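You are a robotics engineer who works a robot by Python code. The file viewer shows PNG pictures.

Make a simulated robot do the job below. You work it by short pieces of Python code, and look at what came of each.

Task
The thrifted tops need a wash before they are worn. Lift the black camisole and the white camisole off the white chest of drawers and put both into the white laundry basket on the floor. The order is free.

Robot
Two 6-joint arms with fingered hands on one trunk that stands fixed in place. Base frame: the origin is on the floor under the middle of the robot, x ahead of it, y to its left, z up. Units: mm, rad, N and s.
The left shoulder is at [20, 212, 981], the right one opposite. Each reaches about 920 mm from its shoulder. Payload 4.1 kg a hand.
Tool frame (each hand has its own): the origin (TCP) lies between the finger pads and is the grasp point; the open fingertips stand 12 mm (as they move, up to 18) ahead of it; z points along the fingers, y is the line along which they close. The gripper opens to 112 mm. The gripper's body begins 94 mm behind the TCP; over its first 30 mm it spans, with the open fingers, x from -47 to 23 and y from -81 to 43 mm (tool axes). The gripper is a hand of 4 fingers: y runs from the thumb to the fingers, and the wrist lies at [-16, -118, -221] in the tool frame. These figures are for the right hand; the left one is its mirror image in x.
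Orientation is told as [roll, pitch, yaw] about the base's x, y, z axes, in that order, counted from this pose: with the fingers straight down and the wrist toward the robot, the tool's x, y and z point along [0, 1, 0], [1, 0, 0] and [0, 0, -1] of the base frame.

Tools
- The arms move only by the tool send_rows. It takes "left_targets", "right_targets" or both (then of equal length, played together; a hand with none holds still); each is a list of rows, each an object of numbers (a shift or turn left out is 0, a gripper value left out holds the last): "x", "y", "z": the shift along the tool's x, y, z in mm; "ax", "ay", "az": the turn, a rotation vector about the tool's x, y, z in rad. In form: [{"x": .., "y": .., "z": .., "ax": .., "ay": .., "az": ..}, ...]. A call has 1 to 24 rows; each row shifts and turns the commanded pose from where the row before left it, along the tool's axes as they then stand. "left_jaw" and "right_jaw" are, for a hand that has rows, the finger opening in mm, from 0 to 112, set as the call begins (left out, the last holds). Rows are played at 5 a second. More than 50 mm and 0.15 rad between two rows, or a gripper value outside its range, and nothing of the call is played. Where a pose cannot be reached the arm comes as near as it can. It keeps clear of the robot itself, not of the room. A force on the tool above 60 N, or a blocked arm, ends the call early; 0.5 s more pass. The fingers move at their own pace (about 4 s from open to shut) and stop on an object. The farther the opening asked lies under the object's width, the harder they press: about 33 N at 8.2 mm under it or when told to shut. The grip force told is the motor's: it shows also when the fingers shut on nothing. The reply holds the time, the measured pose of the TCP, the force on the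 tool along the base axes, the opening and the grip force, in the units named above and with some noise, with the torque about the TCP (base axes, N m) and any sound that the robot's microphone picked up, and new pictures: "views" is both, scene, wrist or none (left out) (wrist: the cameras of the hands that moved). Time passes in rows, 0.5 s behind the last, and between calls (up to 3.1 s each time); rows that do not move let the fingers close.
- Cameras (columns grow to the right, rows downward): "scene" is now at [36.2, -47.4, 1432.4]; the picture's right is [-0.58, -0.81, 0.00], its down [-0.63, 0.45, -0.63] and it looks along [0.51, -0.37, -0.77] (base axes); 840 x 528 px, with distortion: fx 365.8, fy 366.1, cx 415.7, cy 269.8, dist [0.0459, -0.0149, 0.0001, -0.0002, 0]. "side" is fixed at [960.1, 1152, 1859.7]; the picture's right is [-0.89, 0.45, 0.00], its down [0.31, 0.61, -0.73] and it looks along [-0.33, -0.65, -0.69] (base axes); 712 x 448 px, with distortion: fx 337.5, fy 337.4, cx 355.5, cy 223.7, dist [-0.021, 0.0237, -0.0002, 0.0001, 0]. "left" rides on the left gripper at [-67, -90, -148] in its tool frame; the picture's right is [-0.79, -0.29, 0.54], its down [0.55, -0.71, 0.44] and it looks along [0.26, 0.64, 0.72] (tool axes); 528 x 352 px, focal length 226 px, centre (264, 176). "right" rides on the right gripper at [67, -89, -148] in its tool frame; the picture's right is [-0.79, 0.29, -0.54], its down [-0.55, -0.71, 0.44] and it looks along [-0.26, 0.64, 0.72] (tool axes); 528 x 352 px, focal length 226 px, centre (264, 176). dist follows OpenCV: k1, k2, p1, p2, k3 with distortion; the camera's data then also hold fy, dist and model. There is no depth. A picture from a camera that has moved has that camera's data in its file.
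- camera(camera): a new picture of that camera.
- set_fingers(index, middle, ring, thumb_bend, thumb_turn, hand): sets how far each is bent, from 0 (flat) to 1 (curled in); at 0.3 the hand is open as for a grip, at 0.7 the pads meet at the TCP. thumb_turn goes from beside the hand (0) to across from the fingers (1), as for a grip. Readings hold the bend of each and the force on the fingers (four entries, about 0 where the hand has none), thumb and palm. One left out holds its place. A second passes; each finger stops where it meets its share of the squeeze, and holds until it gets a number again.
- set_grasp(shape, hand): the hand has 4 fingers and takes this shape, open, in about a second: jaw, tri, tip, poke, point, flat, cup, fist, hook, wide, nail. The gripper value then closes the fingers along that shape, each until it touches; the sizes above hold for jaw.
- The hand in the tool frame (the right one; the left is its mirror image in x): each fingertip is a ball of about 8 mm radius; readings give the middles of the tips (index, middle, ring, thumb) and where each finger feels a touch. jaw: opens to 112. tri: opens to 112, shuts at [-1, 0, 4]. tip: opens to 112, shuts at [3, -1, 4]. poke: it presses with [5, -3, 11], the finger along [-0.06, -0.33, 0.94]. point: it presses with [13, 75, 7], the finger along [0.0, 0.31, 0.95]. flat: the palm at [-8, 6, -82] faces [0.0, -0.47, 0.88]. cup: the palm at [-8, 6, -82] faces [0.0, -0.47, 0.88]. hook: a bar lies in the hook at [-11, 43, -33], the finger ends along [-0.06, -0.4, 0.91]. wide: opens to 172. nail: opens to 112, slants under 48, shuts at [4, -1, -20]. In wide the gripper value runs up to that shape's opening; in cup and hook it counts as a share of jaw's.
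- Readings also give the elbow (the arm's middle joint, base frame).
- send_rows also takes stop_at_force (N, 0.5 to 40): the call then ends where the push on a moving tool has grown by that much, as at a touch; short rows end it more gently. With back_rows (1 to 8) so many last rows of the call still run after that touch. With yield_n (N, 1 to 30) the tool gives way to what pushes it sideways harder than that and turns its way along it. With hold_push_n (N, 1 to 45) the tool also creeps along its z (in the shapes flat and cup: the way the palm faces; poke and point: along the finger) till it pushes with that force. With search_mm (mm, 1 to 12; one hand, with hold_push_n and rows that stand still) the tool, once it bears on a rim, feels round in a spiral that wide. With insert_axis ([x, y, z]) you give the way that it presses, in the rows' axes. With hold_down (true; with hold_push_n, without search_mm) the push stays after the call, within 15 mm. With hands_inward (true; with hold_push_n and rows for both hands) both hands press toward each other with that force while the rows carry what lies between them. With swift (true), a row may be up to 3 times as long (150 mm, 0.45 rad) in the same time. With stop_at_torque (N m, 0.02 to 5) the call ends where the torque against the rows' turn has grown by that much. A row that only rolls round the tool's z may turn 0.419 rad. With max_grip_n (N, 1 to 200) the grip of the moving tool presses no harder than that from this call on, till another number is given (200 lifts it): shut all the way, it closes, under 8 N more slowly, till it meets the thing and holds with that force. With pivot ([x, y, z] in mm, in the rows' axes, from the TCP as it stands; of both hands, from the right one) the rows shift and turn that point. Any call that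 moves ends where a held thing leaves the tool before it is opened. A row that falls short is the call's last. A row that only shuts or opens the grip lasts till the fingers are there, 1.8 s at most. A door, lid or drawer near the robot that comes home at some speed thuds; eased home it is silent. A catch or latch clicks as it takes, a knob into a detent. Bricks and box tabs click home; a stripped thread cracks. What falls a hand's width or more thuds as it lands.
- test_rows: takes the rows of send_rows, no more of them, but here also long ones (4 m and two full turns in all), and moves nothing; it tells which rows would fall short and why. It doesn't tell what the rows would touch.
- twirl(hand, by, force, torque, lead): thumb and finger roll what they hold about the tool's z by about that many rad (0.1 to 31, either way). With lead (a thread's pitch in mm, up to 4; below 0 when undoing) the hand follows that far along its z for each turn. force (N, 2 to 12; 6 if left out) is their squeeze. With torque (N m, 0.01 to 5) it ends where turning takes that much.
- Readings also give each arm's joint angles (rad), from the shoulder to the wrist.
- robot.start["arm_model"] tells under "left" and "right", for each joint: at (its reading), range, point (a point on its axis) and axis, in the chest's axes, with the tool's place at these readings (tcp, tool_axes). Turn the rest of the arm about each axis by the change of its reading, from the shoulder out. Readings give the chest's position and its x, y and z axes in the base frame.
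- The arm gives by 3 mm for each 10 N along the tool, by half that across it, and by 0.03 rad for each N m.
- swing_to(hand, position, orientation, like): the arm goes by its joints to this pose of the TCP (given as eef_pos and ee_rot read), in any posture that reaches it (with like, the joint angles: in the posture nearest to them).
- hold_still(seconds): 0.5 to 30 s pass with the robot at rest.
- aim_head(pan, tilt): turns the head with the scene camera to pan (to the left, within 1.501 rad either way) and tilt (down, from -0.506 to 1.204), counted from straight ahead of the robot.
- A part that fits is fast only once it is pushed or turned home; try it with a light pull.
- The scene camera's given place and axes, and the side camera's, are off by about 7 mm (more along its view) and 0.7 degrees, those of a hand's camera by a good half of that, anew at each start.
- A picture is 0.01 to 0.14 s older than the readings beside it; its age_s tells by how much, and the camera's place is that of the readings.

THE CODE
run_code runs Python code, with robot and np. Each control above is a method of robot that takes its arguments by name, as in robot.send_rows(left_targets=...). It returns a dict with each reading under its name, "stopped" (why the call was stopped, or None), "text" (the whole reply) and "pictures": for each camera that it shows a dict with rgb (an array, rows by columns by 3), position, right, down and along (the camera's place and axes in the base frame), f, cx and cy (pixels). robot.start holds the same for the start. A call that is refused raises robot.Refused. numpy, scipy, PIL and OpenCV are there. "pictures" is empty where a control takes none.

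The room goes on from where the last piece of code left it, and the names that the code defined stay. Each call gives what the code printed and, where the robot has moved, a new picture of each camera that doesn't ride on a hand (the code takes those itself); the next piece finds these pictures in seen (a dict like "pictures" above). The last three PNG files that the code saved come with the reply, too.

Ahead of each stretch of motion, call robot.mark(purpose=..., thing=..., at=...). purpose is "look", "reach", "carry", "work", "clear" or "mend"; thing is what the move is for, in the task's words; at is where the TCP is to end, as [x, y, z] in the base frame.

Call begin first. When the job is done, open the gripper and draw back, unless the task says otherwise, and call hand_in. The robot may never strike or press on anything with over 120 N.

Request:
begin()

```text
The code runs in /workdir/runs/start0.
clock: 0.0
left_eef_pos: [317.1, -50.2, 1272.0]
left_ee_rot: [0.0, -0.001, -0.526]
left_ft_force: [-0.2, 0.6, -0.7]
left_torque: [0.03, 0.02, 0.02]
left_width: 111.5
left_finger_force: 0.1
left_shape: jaw
left_bend: [0.3, 0.3, 0.3, 0.3, 0.97]
left_finger forces: [0.1, 0.0, 0.0, 0.0, 0.0, 0.1]
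left_fingertips: [[-11.0, 63.0, 3.7], [10.9, 63.7, 4.4], [34.4, 64.2, 0.5], [-0.5, -64.4, 2.0]]
left_joint angles: [-1.183, 0.234, 0.0, 1.351, -0.511, 1.351, 0.618]
left_elbow: [66.8, 226.3, 1350.4]
right_eef_pos: [306.2, -348.9, 1260.6]
right_ee_rot: [0.0, -0.001, -0.527]
right_ft_force: [0.1, -0.8, 0.2]
right_torque: [0.03, -0.03, 0.01]
right_width: 111.5
right_finger_force: 0.0
right_shape: jaw
right_bend: [0.3, 0.3, 0.3, 0.3, 0.97]
right_finger forces: [0.0, 0.0, 0.1, 0.0, 0.1, 0.1]
right_fingertips: [[11.8, 62.3, 3.3], [-10.7, 63.8, 4.1], [-34.8, 64.2, -0.4], [0.2, -64.1, 2.5]]
right_joint angles: [-0.663, -0.284, 0.0, 1.669, -0.864, 1.625, 0.974]
right_elbow: [-35.3, -377.2, 1308.9]
chest position: [0.2, 0.1, 981.8]
chest axes: [[1.0, 0.0, 0.0], [0.0, 1.0, 0.0], [0.0, 0.0, 1.0]]
head pan, tilt: [-0.621, 0.887]
at 0 s; pictures: scene, side
```

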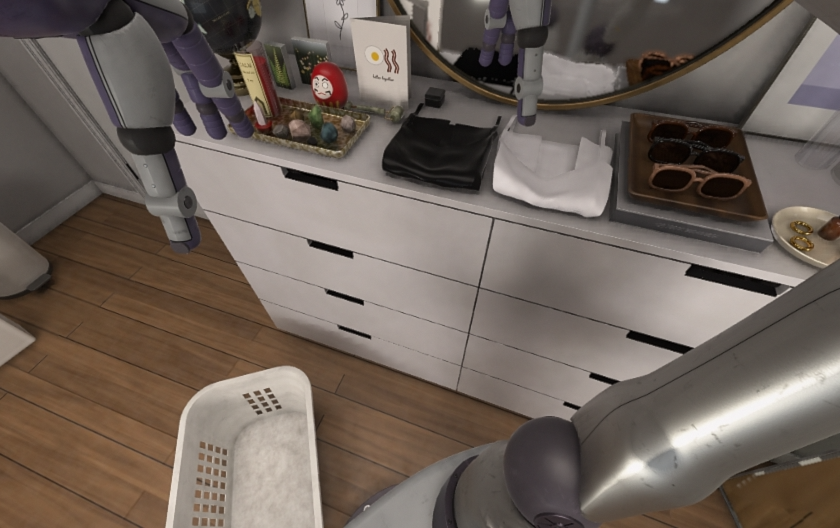

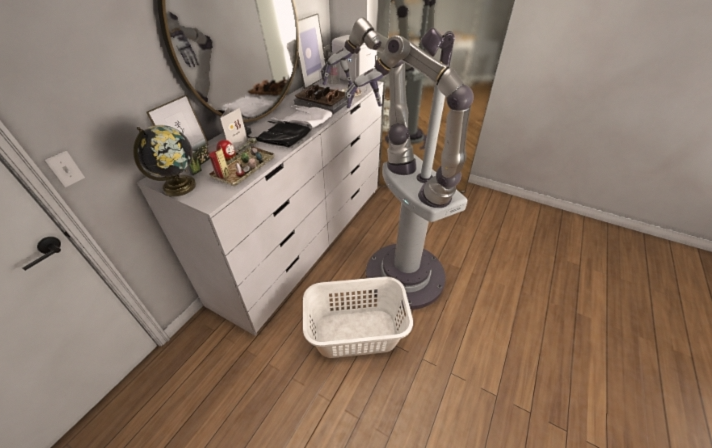

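```python
import numpy as np, cv2
from PIL import Image
s=robot.start
print(s.keys())
for k,p in s['pictures'].items():
    print(k,{kk:(vv if kk!='rgb' else vv.shape) for kk,vv in p.items()})
print(s['arm_model'])
P0=s['pictures']
def crop(p,box,sc,name):
    im=Image.fromarray(p['rgb']).crop(box)
    im=im.resize((im.width*sc,im.height*sc),Image.LANCZOS); im.save(name)
crop(P0['scene'],(360,70,660,250),4,'a.png')
crop(P0['side'],(220,60,400,180),6,'b.png')
crop(P0['side'],(280,230,460,380),5,'c.png')
```

```text
dict_keys(['stopped', 'text', 'clock', 'left_eef_pos', 'left_ee_rot', 'left_ft_force', 'left_torque', 'left_width', 'left_finger_force', 'left_shape', 'left_bend', 'left_finger forces', 'left_fingertips', 'left_joint angles', 'left_elbow', 'right_eef_pos', 'right_ee_rot', 'right_ft_force', 'right_torque', 'right_width', 'right_finger_force', 'right_shape', 'right_bend', 'right_finger forces', 'right_fingertips', 'right_joint angles', 'right_elbow', 'chest position', 'chest axes', 'head pan, tilt', 'pictures', 'arm_model'])
scene {'position': array([  36.2,  -47.4, 1432.4]), 'right': array([-0.5822, -0.8131,  0.    ]), 'down': array([-0.6298,  0.4509, -0.6325]), 'along': array([ 0.5143, -0.3682, -0.7746]), 'f': 365.8, 'cx': 415.7, 'cy': 269.8, 'fy': 366.1, 'dist': array([ 0.0459, -0.0149,  0.0001, -0.0002,  0.    ]), 'model': 'radial', 'age_s': 0.103, 'rgb': (528, 840, 3)}
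right {'position': array([ 261.6, -246. , 1405.7]), 'right': array([-0.1512, -0.8296,  0.5375]), 'down': array([-0.8923, -0.1195, -0.4355]), 'along': array([ 0.4255, -0.5454, -0.7222]), 'f': 226.5, 'cx': 264.0, 'cy': 176.0, 'age_s': 0.079, 'rgb': (352, 528, 3)}
left {'position': array([ 206. ,  -65.2, 1419.7]), 'right': array([-0.6462, -0.5411, -0.5381]), 'down': array([-0.3358,  0.8349, -0.4362]), 'along': array([ 0.6853, -0.1012, -0.7212]), 'f': 226.5, 'cx': 264.0, 'cy': 176.0, 'age_s': 0.091, 'rgb': (352, 528, 3)}
side {'position': array([ 960.1, 1152. , 1859.7]), 'right': array([-0.8933,  0.4495,  0.    ]), 'down': array([ 0.3086,  0.6133, -0.727 ]), 'along': array([-0.3268, -0.6494, -0.6866]), 'f': 337.5, 'cx': 355.5, 'cy': 223.7, 'fy': 337.4, 'dist': array([-0.021 ,  0.0237, -0.0002,  0.0001,  0.    ]), 'model': 'radial', 'age_s': 0.087, 'rgb': (448, 712, 3)}
{'left': {'at': [-1.18264, 0.23387, 0.0, 1.35123, -0.51138, 1.35019, 0.61802], 'range': [[-2.25147, 2.25147], [-1.46608, 2.05949], [0.0, 0.0], [0.03491, 2.56563], [-2.86234, 2.86234], [-2.00713, 2.00713], [-3.00197, 3.00197]], 'point': [[20.0, 156.6, -151.4], [20.0, 211.9, 0.0], [29.8, 226.7, 110.3], [66.0, 227.4, 370.8], [100.2, 160.9, 432.4], [223.2, 23.5, 512.2], [259.6, 2.3, 456.3]], 'axis': [[0.0, 0.3429, 0.9394], [0.9256, 0.3556, -0.1298], [0.0, 0.0, 0.0], [0.9256, 0.3556, -0.1298], [-0.3785, 0.8743, -0.3038], [0.8098, 0.4718, 0.3488], [-0.5202, 0.3027, 0.7986]], 'slides': [False, False, False, False, False, False, False], 'tcp': [317.1, -50.3, 290.9], 'tool_axes': [[0.5029, 0.8644, 0.0], [0.8644, -0.5029, 0.0], [0.0, 0.0, -1.0]]}, 'right': {'at': [-0.6627, -0.28397, 0.0, 1.66923, -0.86411, 1.62455, 0.97407], 'range': [[-2.25147, 2.25147], [-1.46608, 2.05949], [0.0, 0.0], [0.03491, 2.56563], [-2.86234, 2.86234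], [-2.00713, 2.00713], [-3.00197, 3.00197]], 'point': [[20.0, -156.6, -151.4], [20.0, -211.9, 0.0], [-4.7, -266.8, 94.1], [-34.7, -378.0, 330.6], [29.6, -348.8, 396.9], [195.7, -303.6, 500.7], [232.1, -324.7, 444.7]], 'axis': [[0.0, 0.3429, -0.9394], [-0.6152, 0.7406, 0.2703], [0.0, 0.0, 0.0], [-0.6152, 0.7406, 0.2703], [0.7749, 0.5048, 0.3805], [-0.2889, 0.8182, -0.4971], [0.5199, -0.3019, -0.7991]], 'slides': [False, False, False, False, False, False, False], 'tcp': [306.0, -348.6, 279.2], 'tool_axes': [[0.5027, 0.8645, 0.0004], [0.8645, -0.5027, -0.0007], [-0.0004, 0.0007, -1.0]]}}
at 0 s; pictures: a.png, b.png, c.png
```

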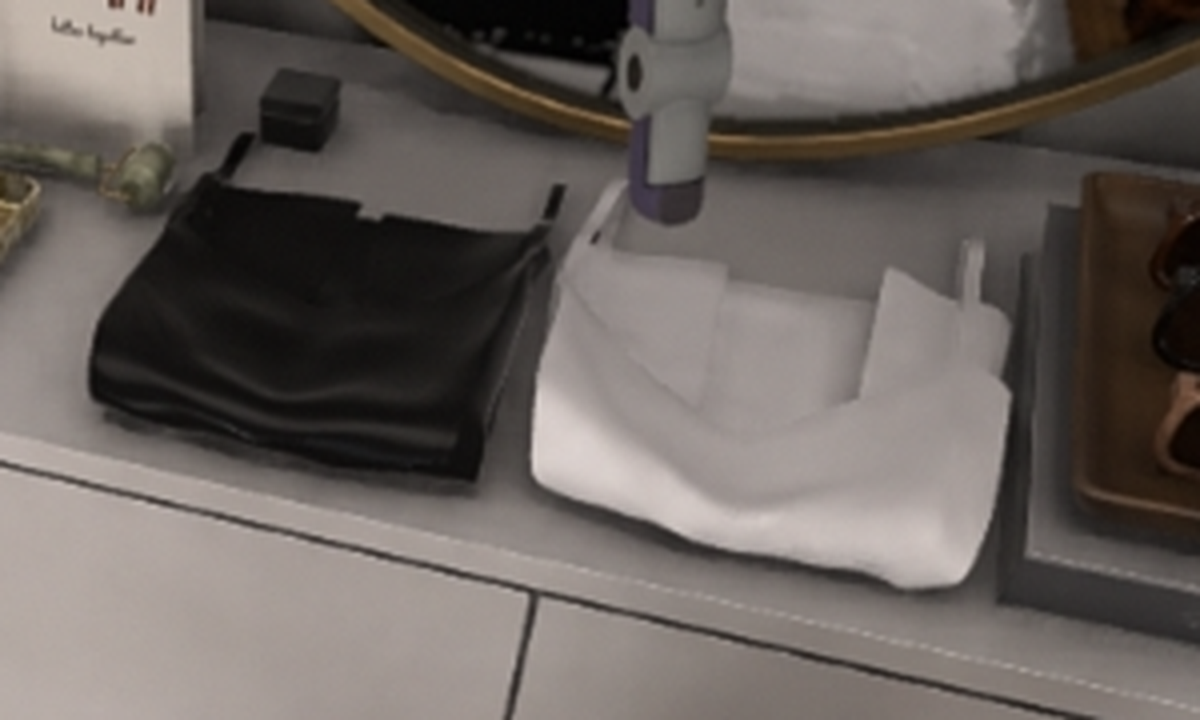

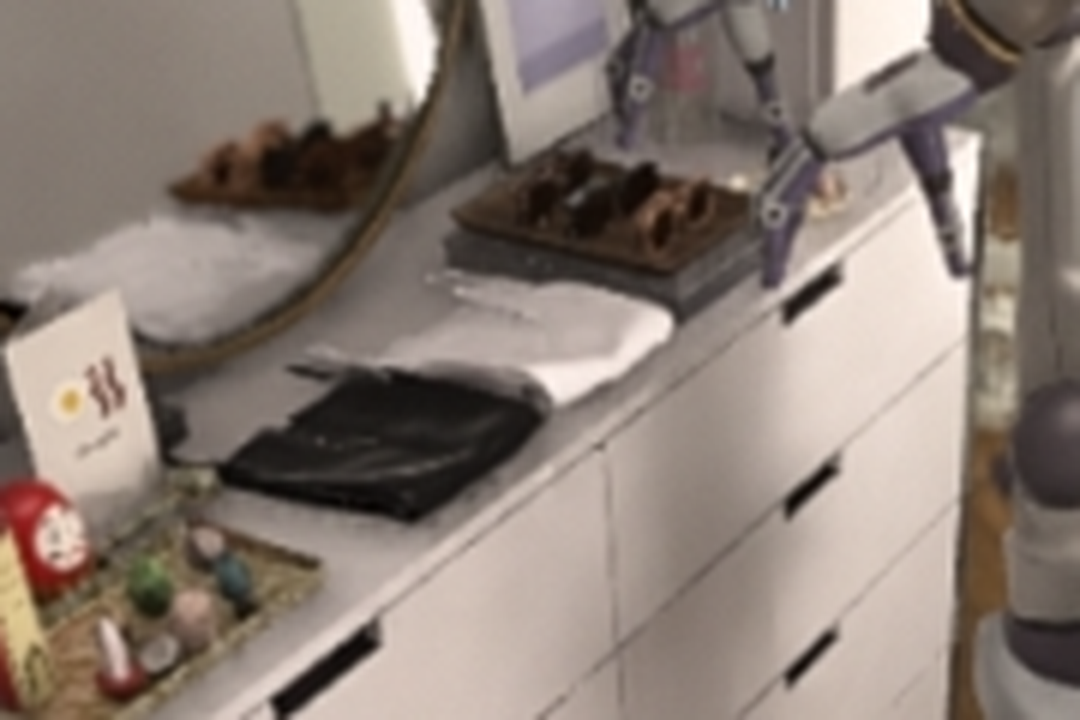

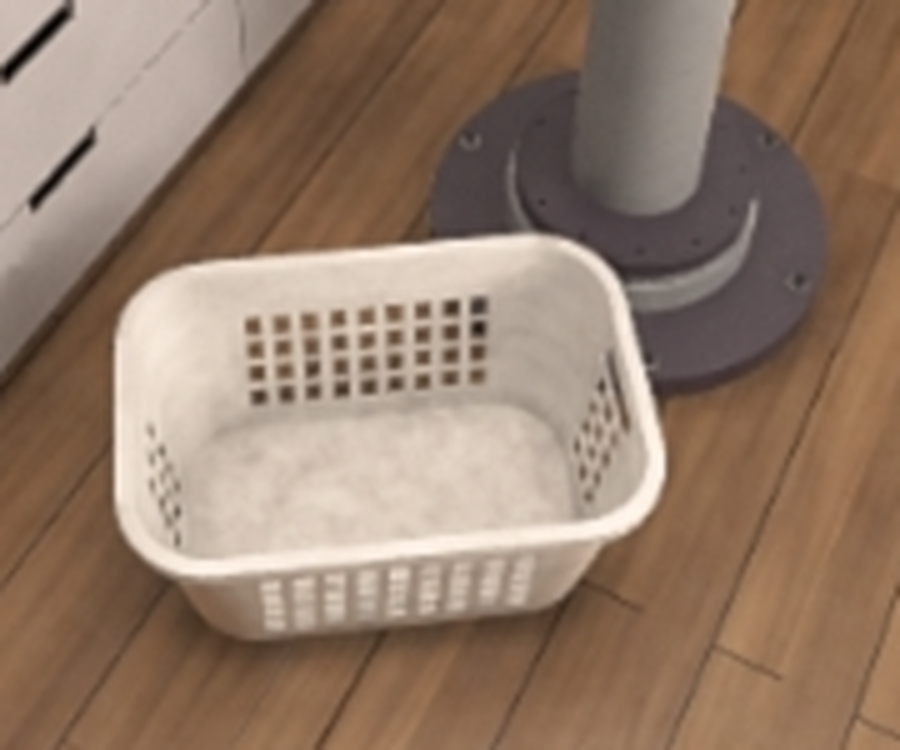

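```python
def ray(p,u,v):
    f=p['f']; fy=p.get('fy',f)
    K=np.array([[f,0,p['cx']],[0,fy,p['cy']],[0,0,1.]])
    d=np.array(p.get('dist',np.zeros(5)),float)
    n=cv2.undistortPoints(np.array([[[u,v]]],float),K,d)[0,0]
    r=n[0]*np.array(p['right'])+n[1]*np.array(p['down'])+np.array(p['along'])
    return np.array(p['position'],float),r/np.linalg.norm(r)
def proj(p,X):
    f=p['f']; fy=p.get('fy',f)
    K=np.array([[f,0,p['cx']],[0,fy,p['cy']],[0,0,1.]])
    d=np.array(p.get('dist',np.zeros(5)),float)
    R=np.array([p['right'],p['down'],p['along']])
    Xc=(np.atleast_2d(X)-p['position'])@R.T
    return cv2.projectPoints(Xc.astype(float),np.zeros(3),np.zeros(3),K,d)[0][:,0]
def onz(p,u,v,z):
    o,r=ray(p,u,v); return o+r*(z-o[2])/r[2]
def tri(*obs):
    A=np.zeros((3,3));b=np.zeros(3);L=[]
    for p,u,v in obs:
        o,r=ray(p,u,v); M=np.eye(3)-np.outer(r,r);A+=M;b+=M@o;L.append((M,o))
    X=np.linalg.solve(A,b)
    return X.round(1),[round(float(np.linalg.norm(M@(X-o))),1) for M,o in L]
np.set_printoptions(suppress=True,precision=3)
crop(P0['left'],(0,0,528,352),3,'a.png')
crop(P0['right'],(0,0,528,352),3,'b.png')
crop(P0['scene'],(0,0,840,528),2,'c.png')
sc,sd=P0['scene'],P0['side']
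print(tri((sc,360+535/4,70+595/4),(sd,220+598/6,60+447/6)))
print(tri((sc,360+90/4,70+395/4),(sd,220+412/6,60+520/6)))
print(tri((sc,360+1000/4,70+600/4),(sd,220+680/6,60+320/6)))
```

```text
(array([ 373.2, -472.1,  936.3]), [9.6, 9.6])
(array([ 586.5, -355.5,  976.7]), [8.8, 8.8])
(array([ 226.8, -606.2,  972.4]), [8.0, 8.0])
at 0 s; pictures: a.png, b.png, c.png
```

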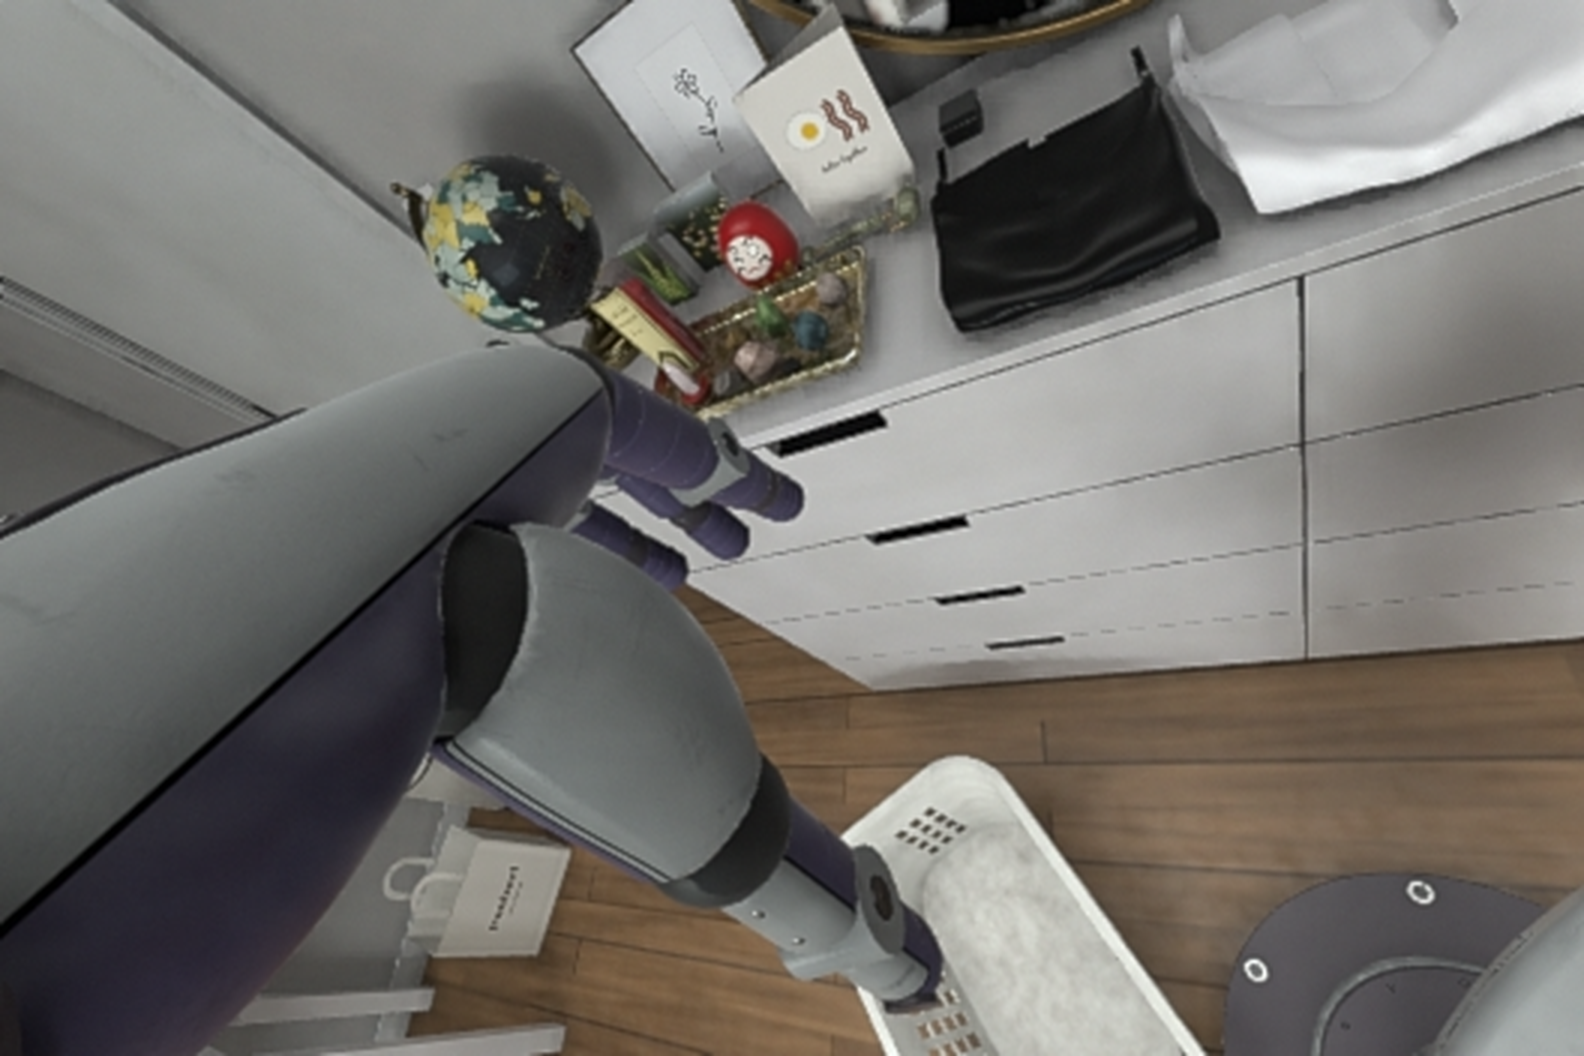

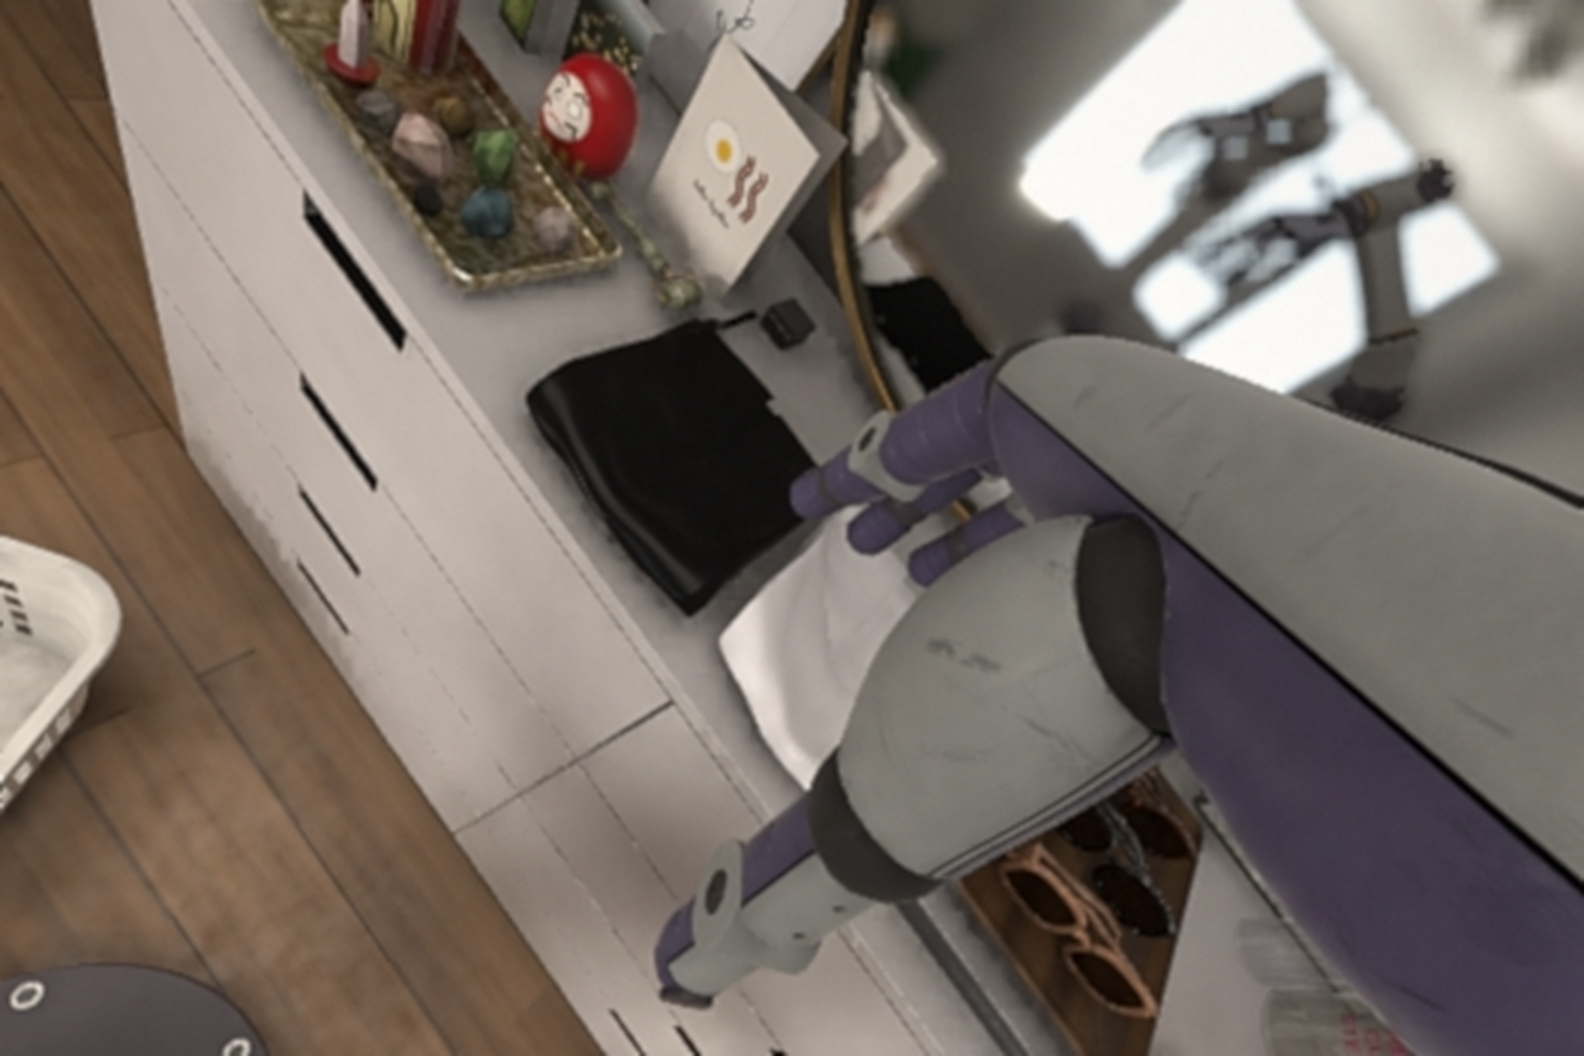

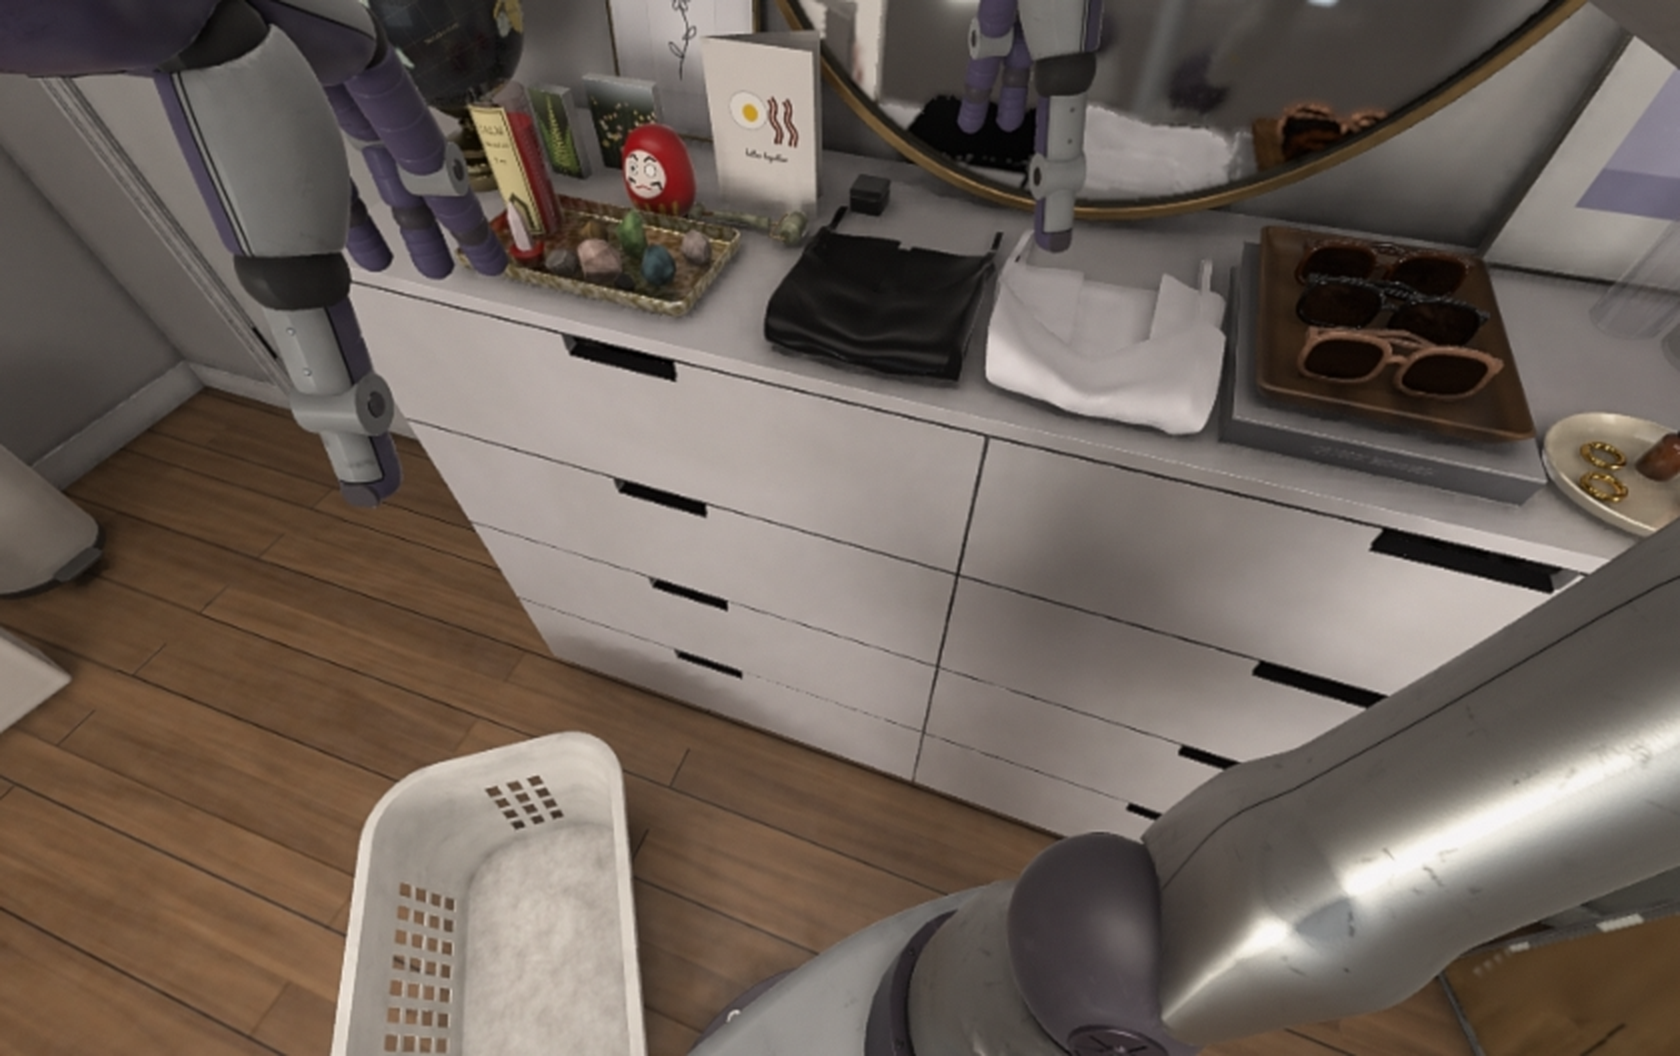

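```python
L,Rr=P0['left'],P0['right']
def S4(U,V): return (sc,360+U/4-.4,70+V/4-.4)
def S2(U,V): return (sc,U/2-.25,V/2-.25)
def L3(U,V): return (L,U/3-.33,V/3-.33)
def R3(U,V): return (Rr,U/3-.33,V/3-.33)
def D6(U,V): return (sd,220+U/6-.4,60+V/6-.4)
def D5(U,V): return (sd,280+U/5-.4,230+V/5-.4)
F={'seamT':[S4(535,595),L3(1301,277),R3(671,704),D6(598,447)],
'notch':[S4(371,215),L3(1038,142),R3(773,407)],
'strapL':[S4(247,135),L3(941,150),R3(755,315)],
'strapR':[S4(560,186),L3(1136,48),D6(288,367)],
'yolk':[S2(750,112),L3(809,131),R3(723,150),D6(70,402)],
'seamB':[S2(914,780),L3(1307,657),R3(455,832)],
'blkFR':[S4(476,481),L3(1220,236),R3(691,613)],
'blkFL':[S4(92,395),L3(960,330),R3(530,400),D6(412,520)],
'whFL':[S4(536,478),L3(1260,212),R3(720,641)],
'handle1R':[S2(676,380),L3(886,424),R3(402,349)],
'cube':[S4(300,90),L3(960,105),R3(790,318)],
'whStrap':[S4(620,184),L3(1175,17)],
'cardTopR':[S2(817,50),L3(840,27),R3(820,156)],
}
for k,v in F.items(): print(k,tri(*v), tri(*[o for o in v if o[0] is not sd]))
```

```text
seamT (array([ 372.5, -467.4,  940. ]), [10.3, 5.4, 7.1, 7.2]) (array([ 361.9, -450.2,  968.1]), [5.2, 2.6, 5.6])
notch (array([ 610.3, -549.4, 1007.4]), [6.8, 5.3, 6.9]) (array([ 610.3, -549.4, 1007.4]), [6.8, 5.3, 6.9])
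strapL (array([ 714.4, -542.6, 1011.2]), [5.8, 5.0, 4.5]) (array([ 714.4, -542.6, 1011.2]), [5.8, 5.0, 4.5])
strapR (array([ 598.6, -694.9,  973. ]), [11.0, 2.8, 10.5]) (array([ 572.4, -661. , 1003.1]), [4.5, 4.5])
yolk (array([ 819. , -487. , 1083.9]), [11.1, 4.0, 7.3, 10.3]) (array([ 772.6, -462.5, 1111.1]), [5.5, 5.2, 3.5])
seamB (array([ 358. , -446.4,  143.8]), [10.6, 14.1, 13.3]) (array([ 358. , -446.4,  143.8]), [10.6, 14.1, 13.3])
blkFR (array([ 417.5, -458.8,  994.1]), [5.2, 3.9, 7.3]) (array([ 417.5, -458.8,  994.1]), [5.2, 3.9, 7.3])
blkFL (array([ 586.9, -352.7,  980. ]), [9.0, 3.4, 6.2, 7.4]) (array([ 567.5, -343.3, 1003.2]), [4.4, 3.1, 4.0])
whFL (array([ 397.3, -476.4,  999.6]), [5.5, 3.1, 5.9]) (array([ 397.3, -476.4,  999.6]), [5.5, 3.1, 5.9])
handle1R (array([ 630.3, -266.5,  947.1]), [5.9, 3.6, 5.3]) (array([ 630.3, -266.5,  947.1]), [5.9, 3.6, 5.3])
cube (array([ 682.5, -554.4, 1047.2]), [5.8, 3.5, 5.9]) (array([ 682.5, -554.4, 1047.2]), [5.8, 3.5, 5.9])
whStrap (array([ 548.6, -683.8, 1008.2]), [3.4, 3.4]) (array([ 548.6, -683.8, 1008.2]), [3.4, 3.4])
cardTopR (array([ 722.8, -510.5, 1169.3]), [9.2, 6.4, 4.0]) (array([ 722.8, -510.5, 1169.3]), [9.2, 6.4, 4.0])
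at 0 s; pictures: none, as the robot has not moved
```

```python
from scipy.spatial.transform import Rotation as Ro
from PIL import ImageDraw
R0=np.array([[0,1,0],[1,0,0],[0,0,-1.]]).T
def Rof(rpy): return Ro.from_euler('xyz',rpy).as_matrix()@R0
def tips(s,h): return np.array(s[h+'_eef_pos'])+np.array(s[h+'_fingertips'])@Rof(s[h+'_ee_rot']).T
def over(p,box,scl,name,pts=[],grid=0):
    im=Image.fromarray(p['rgb']).crop(box)
    im=im.resize((im.width*scl,im.height*scl),Image.BICUBIC)
    d=ImageDraw.Draw(im)
    if len(pts):
        for i,(u,v) in enumerate(proj(p,np.array(pts,float))):
            U=(u-box[0]+.5)*scl;V=(v-box[1]+.5)*scl
            d.ellipse([U-3,V-3,U+3,V+3],outline='red',fill='red'); d.text((U+5,V),str(i),fill='yellow')
    im.save(name)
T=np.vstack([tips(s,'left'),tips(s,'right')])
over(sc,(140,0,580,280),3,'a.png',T)
over(sd,(300,20,420,120),9,'b.png',T)
over(sd,(120,100,480,380),4,'c.png',[[0,0,0],[0,0,30],[0,0,400]])
```

```text
at 0 s; pictures: a.png, b.png, c.png
```

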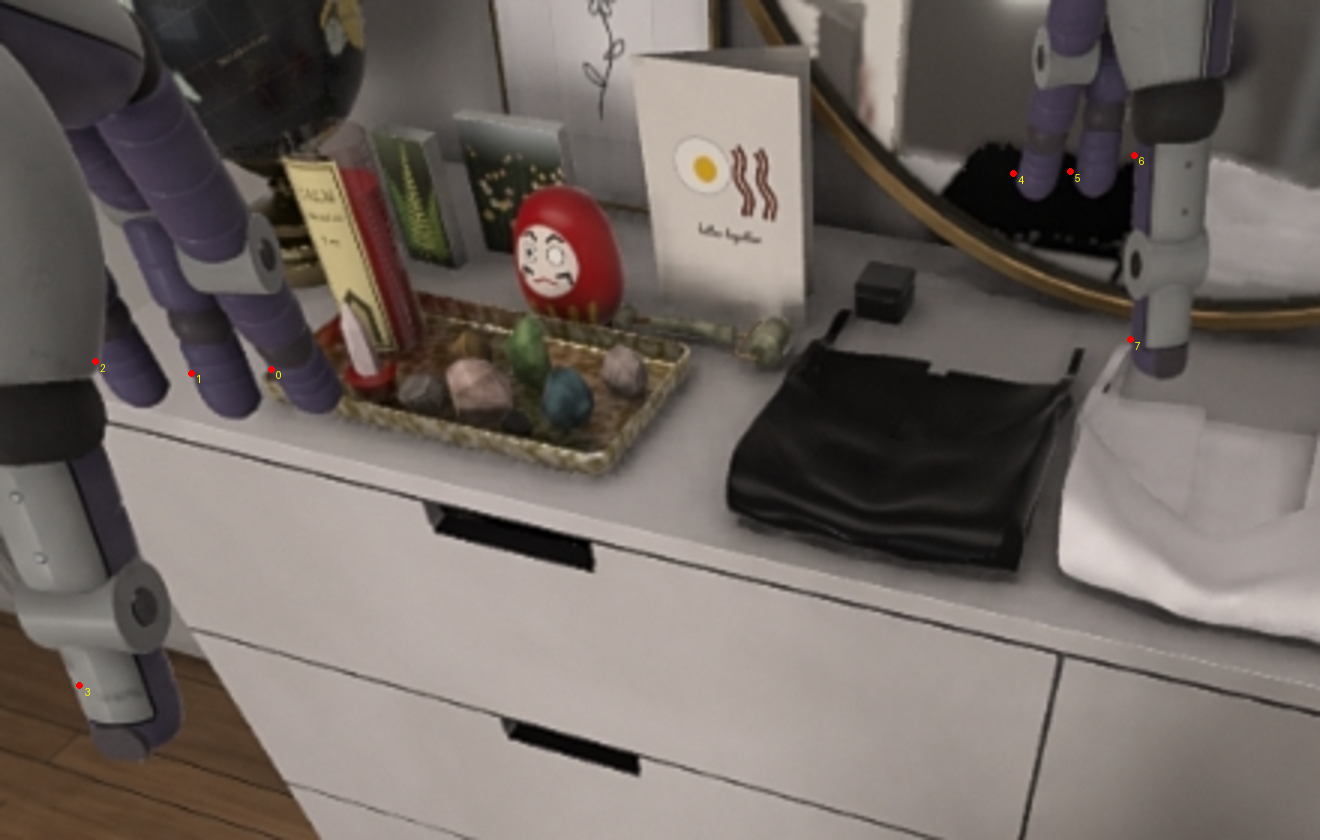

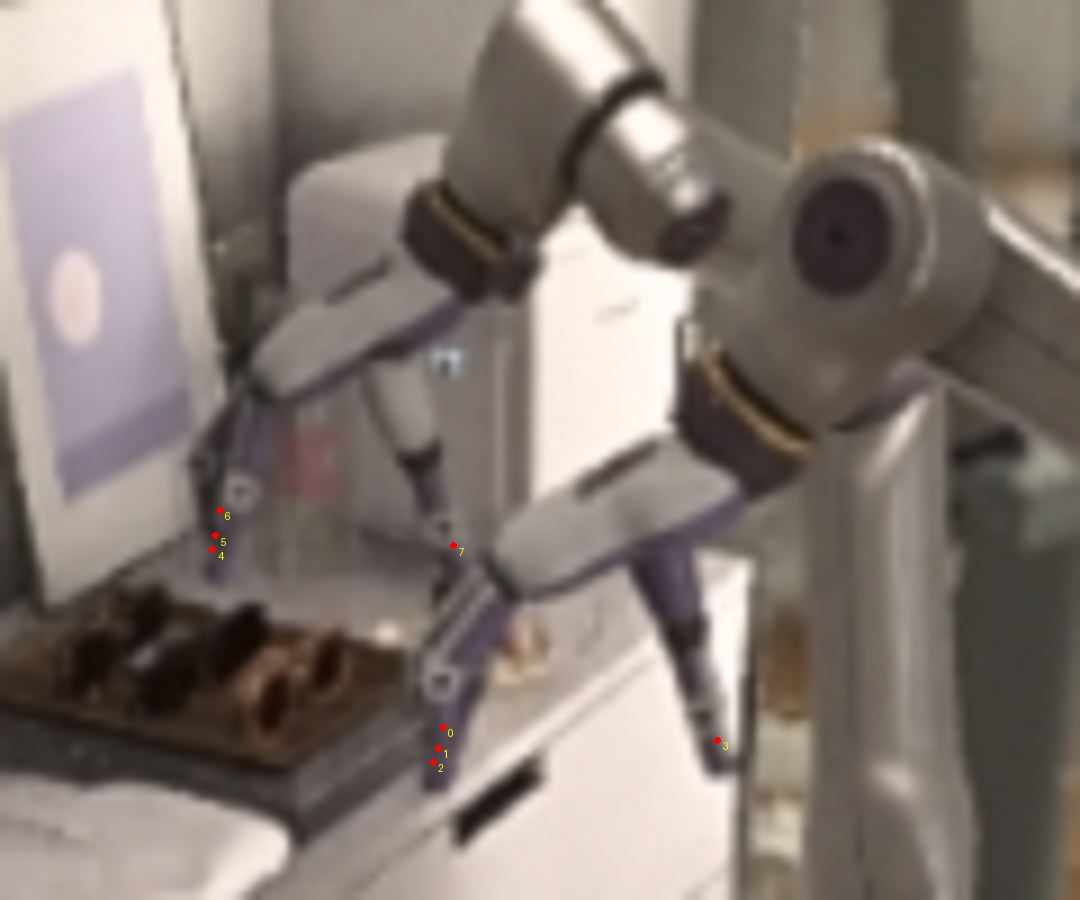

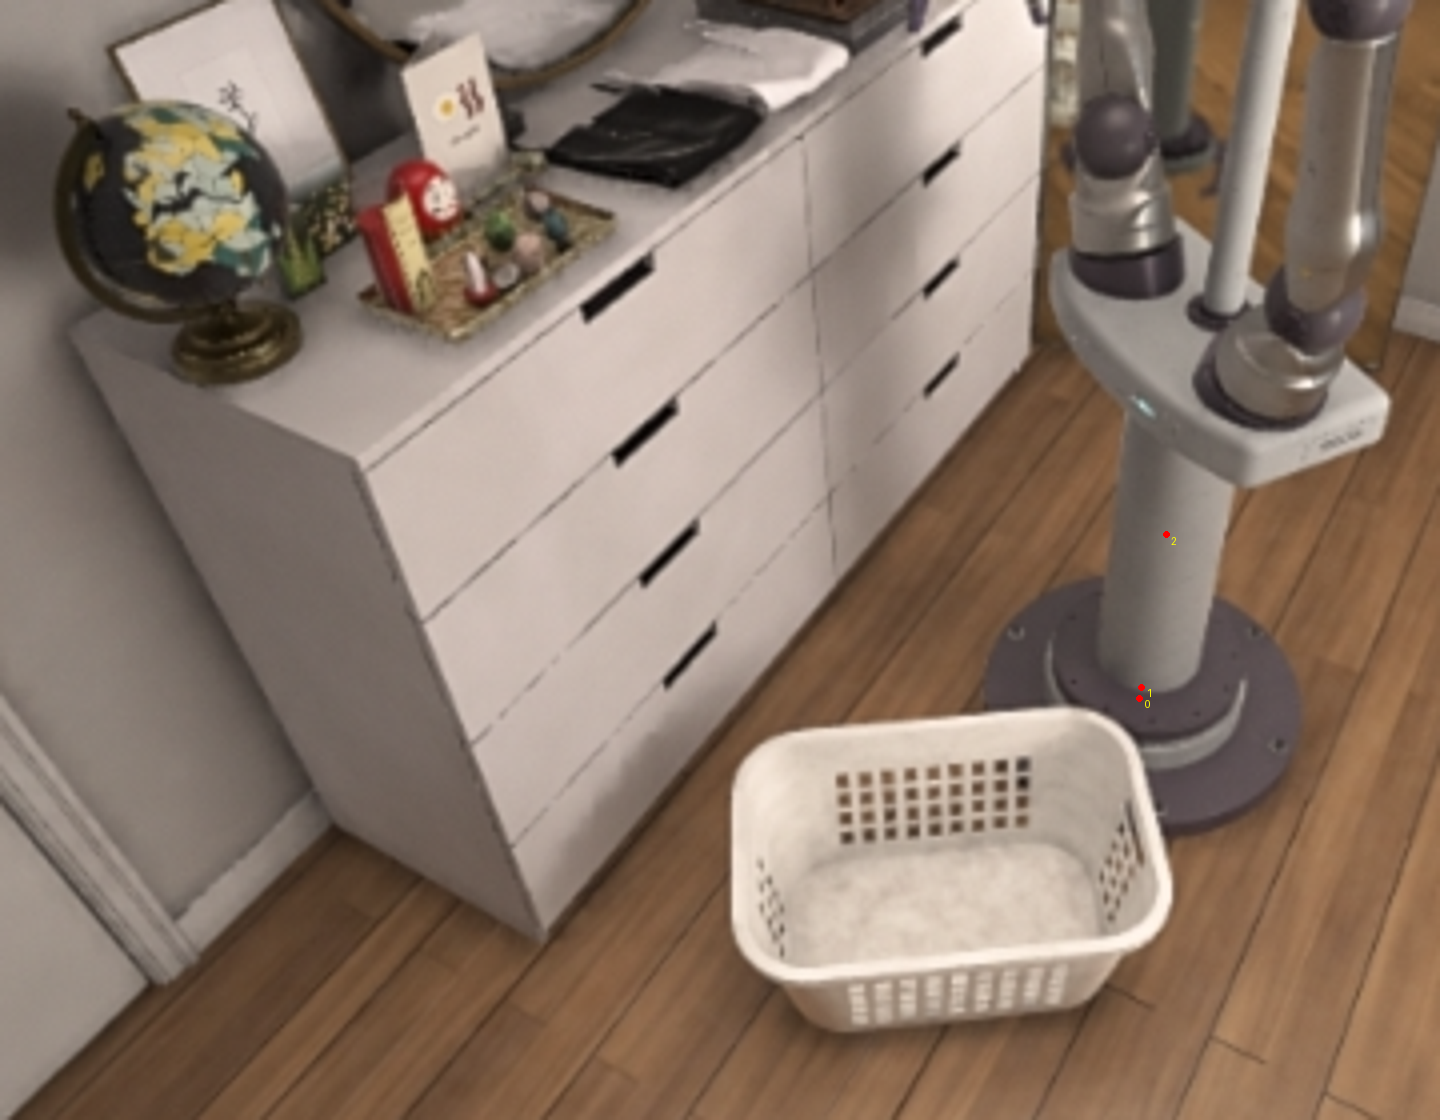

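```python
from scipy.optimize import least_squares
def S3(U,V): return (sc,140+U/3-.5,V/3-.5)
def D9(U,V): return (sd,300+U/9-.5,20+V/9-.5)
def D4(U,V): return (sd,120+U/4-.5,100+V/4-.5)
known=[(T[0],S3(314,390)),(T[1],S3(233,392)),(T[2],S3(139,380)),(T[3],S3(137,715)),(T[4],S3(1039,180)),(T[5],S3(1098,178)),(T[7],S3(1160,352)),
(T[2],D9(435,778)),(T[3],D9(717,760)),(T[4],D9(215,568)),
(T[0],L3(778,497)),(T[1],L3(724,535)),(T[2],L3(664,567)),(T[3],L3(905,972)),
(T[4],R3(815,495)),(T[5],R3(872,530)),(T[6],R3(932,563)),(T[7],R3(693,970))]
F['seamB'].append(D4(836,574))
F['handle1R'].append(D4(654,270))
F['handle1L']=[S2(570,353),L3(782,457),R3(305,214),D4(585,322)]
F['handle2R']=[S2(706,516),L3(968,526),R3(374,490),D4(677,411)]
F['handle3R']=[S2(727,610),L3(1024,593),R3(358,575),D4(698,531)]
F['handle4R']=[S2(742,678),L3(1064,640),R3(347,634),D4(716,635)]
F['seam2']=[S2(957,575),L3(1303,443),R3(572,760),D4(813,272)]
F['cornerB']=[S2(556,657),L3(873,689),R3(188,452),D4(543,935)]
cams=[sc,sd,L,Rr]; sig=[(7,.012),(7,.012),(4,.007),(4,.007)]
def adj(p,d):
    q=dict(p); Rm=Ro.from_rotvec(d[3:]).as_matrix()
    q['position']=p['position']+d[:3]
    for k in('right','down','along'): q[k]=Rm@p[k]
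    return q
ci=lambda p:[i for i,c in enumerate(cams) if c is p][0]
keys=[k for k in F if k not in('cardTopR',)]
def res(x):
    C=[adj(c,x[6*i:6*i+6]) for i,c in enumerate(cams)]
    r=[]
    for i in range(4): r+=list(x[6*i:6*i+3]/sig[i][0])+list(x[6*i+3:6*i+6]/sig[i][1])
    for X,(p,u,v) in known: r+=list((proj(C[ci(p)],X)[0]-[u,v])/1.5)
    for j,k in enumerate(keys):
        X=x[24+3*j:27+3*j]
        for p,u,v in F[k]: r+=list((proj(C[ci(p)],X)[0]-[u,v])/(2 if k[:3] in('blk','whF','cub') else .7))
    return np.array(r)
x0=np.r_[np.zeros(24),np.concatenate([tri(*F[k])[0] for k in keys])]
o=least_squares(res,x0,loss='soft_l1',x_scale=np.r_[np.tile([5,5,5,.01,.01,.01],4),np.ones(3*len(keys))*5])
print(o.cost,len(o.fun)); print(o.x[:24].reshape(4,6))
for j,k in enumerate(keys): print(k,o.x[24+3*j:27+3*j])
DC=o.x[:24].reshape(4,6)
C=[adj(c,DC[i]) for i,c in enumerate(cams)]
def A(ob): return (C[ci(ob[0])],ob[1],ob[2])
```

```text
18.99871884425915 188
[[ 8.68   4.243  7.384  0.012  0.008  0.001]
 [ 0.526  0.277  1.515 -0.006 -0.002 -0.002]
 [ 5.979  0.242 -4.824 -0.002 -0.008  0.005]
 [ 5.889 -2.318 -1.89  -0.003  0.004  0.   ]]
seamT [ 374.703 -456.339  954.571]
notch [ 635.632 -563.591  988.771]
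strapL [ 748.726 -559.783  988.925]
strapR [ 599.21  -677.729  984.509]
yolk [ 817.669 -480.432 1089.732]
seamB [ 374.549 -460.221   71.332]
blkFR [ 430.357 -463.716  983.115]
blkFL [ 587.113 -347.216  988.633]
whFL [ 409.793 -481.357  989.141]
handle1R [ 651.149 -267.695  931.039]
cube [ 714.219 -571.676 1027.127]
whStrap [ 568.669 -693.04   995.138]
handle1L [ 756.108 -194.421  932.737]
handle2R [ 651.857 -268.031  705.008]
handle3R [ 653.07  -269.602  477.467]
handle4R [ 654.74  -271.413  248.312]
seam2 [ 374.064 -454.463  734.698]
cornerB [1039.874  -10.958   45.662]
at 0 s; pictures: none, as the robot has not moved
```

```python
def ortho(p,z,xr,yr,s_,step=50):
    xs=np.arange(xr[1],xr[0],-1/s_); ys=np.arange(yr[1],yr[0],-1/s_)
    X,Y=np.meshgrid(xs,ys,indexing='ij')
    uv=proj(p,np.c_[X.ravel(),Y.ravel(),np.full(X.size,z)]).reshape(*X.shape,2).astype(np.float32)
    im=Image.fromarray(cv2.remap(p['rgb'],uv[...,0],uv[...,1],cv2.INTER_CUBIC)); d=ImageDraw.Draw(im,'RGBA')
    for x in range(int(np.ceil(xr[0]/step))*step,xr[1],step):
        V=(xr[1]-x)*s_; d.line([0,V,im.width,V],fill=(0,255,0,70)); d.text((2,V),'x%d'%x,fill='yellow')
    for y in range(int(np.ceil(yr[0]/step))*step,yr[1],step):
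        U=(yr[1]-y)*s_; d.line([U,0,U,im.height],fill=(0,255,0,70)); d.text((U,2),'y%d'%y,fill='yellow')
    return im
ortho(C[0],990,(150,850),(-950,-250),1.5).save('a.png')
# basket
print(tri(A(S2(535,780)),A(L3(961,827))), tri(A(S2(493,791)),A(L3(930,812))))
print(tri(A(S2(585,735)),A(L3(965,758)),A(D5(150,278))))
ims=[ortho(c,z,(-50,800),(-200,650),.55,100) for z in (280,330) for c in C[:3]]
W=Image.new('RGB',(ims[0].width*3,ims[0].height*2))
for i,m in enumerate(ims): W.paste(m,((i%3)*m.width,(i//3)*m.height))
W.save('b.png')
```

```text
(array([541.7,  56.3, 527.6]), [9.2, 9.2]) (array([612.6,  97.1, 445.2]), [29.8, 29.8])
(array([679.6,  -6.5, 302.8]), [10.0, 10.5, 5.4])
at 0 s; pictures: a.png, b.png
```

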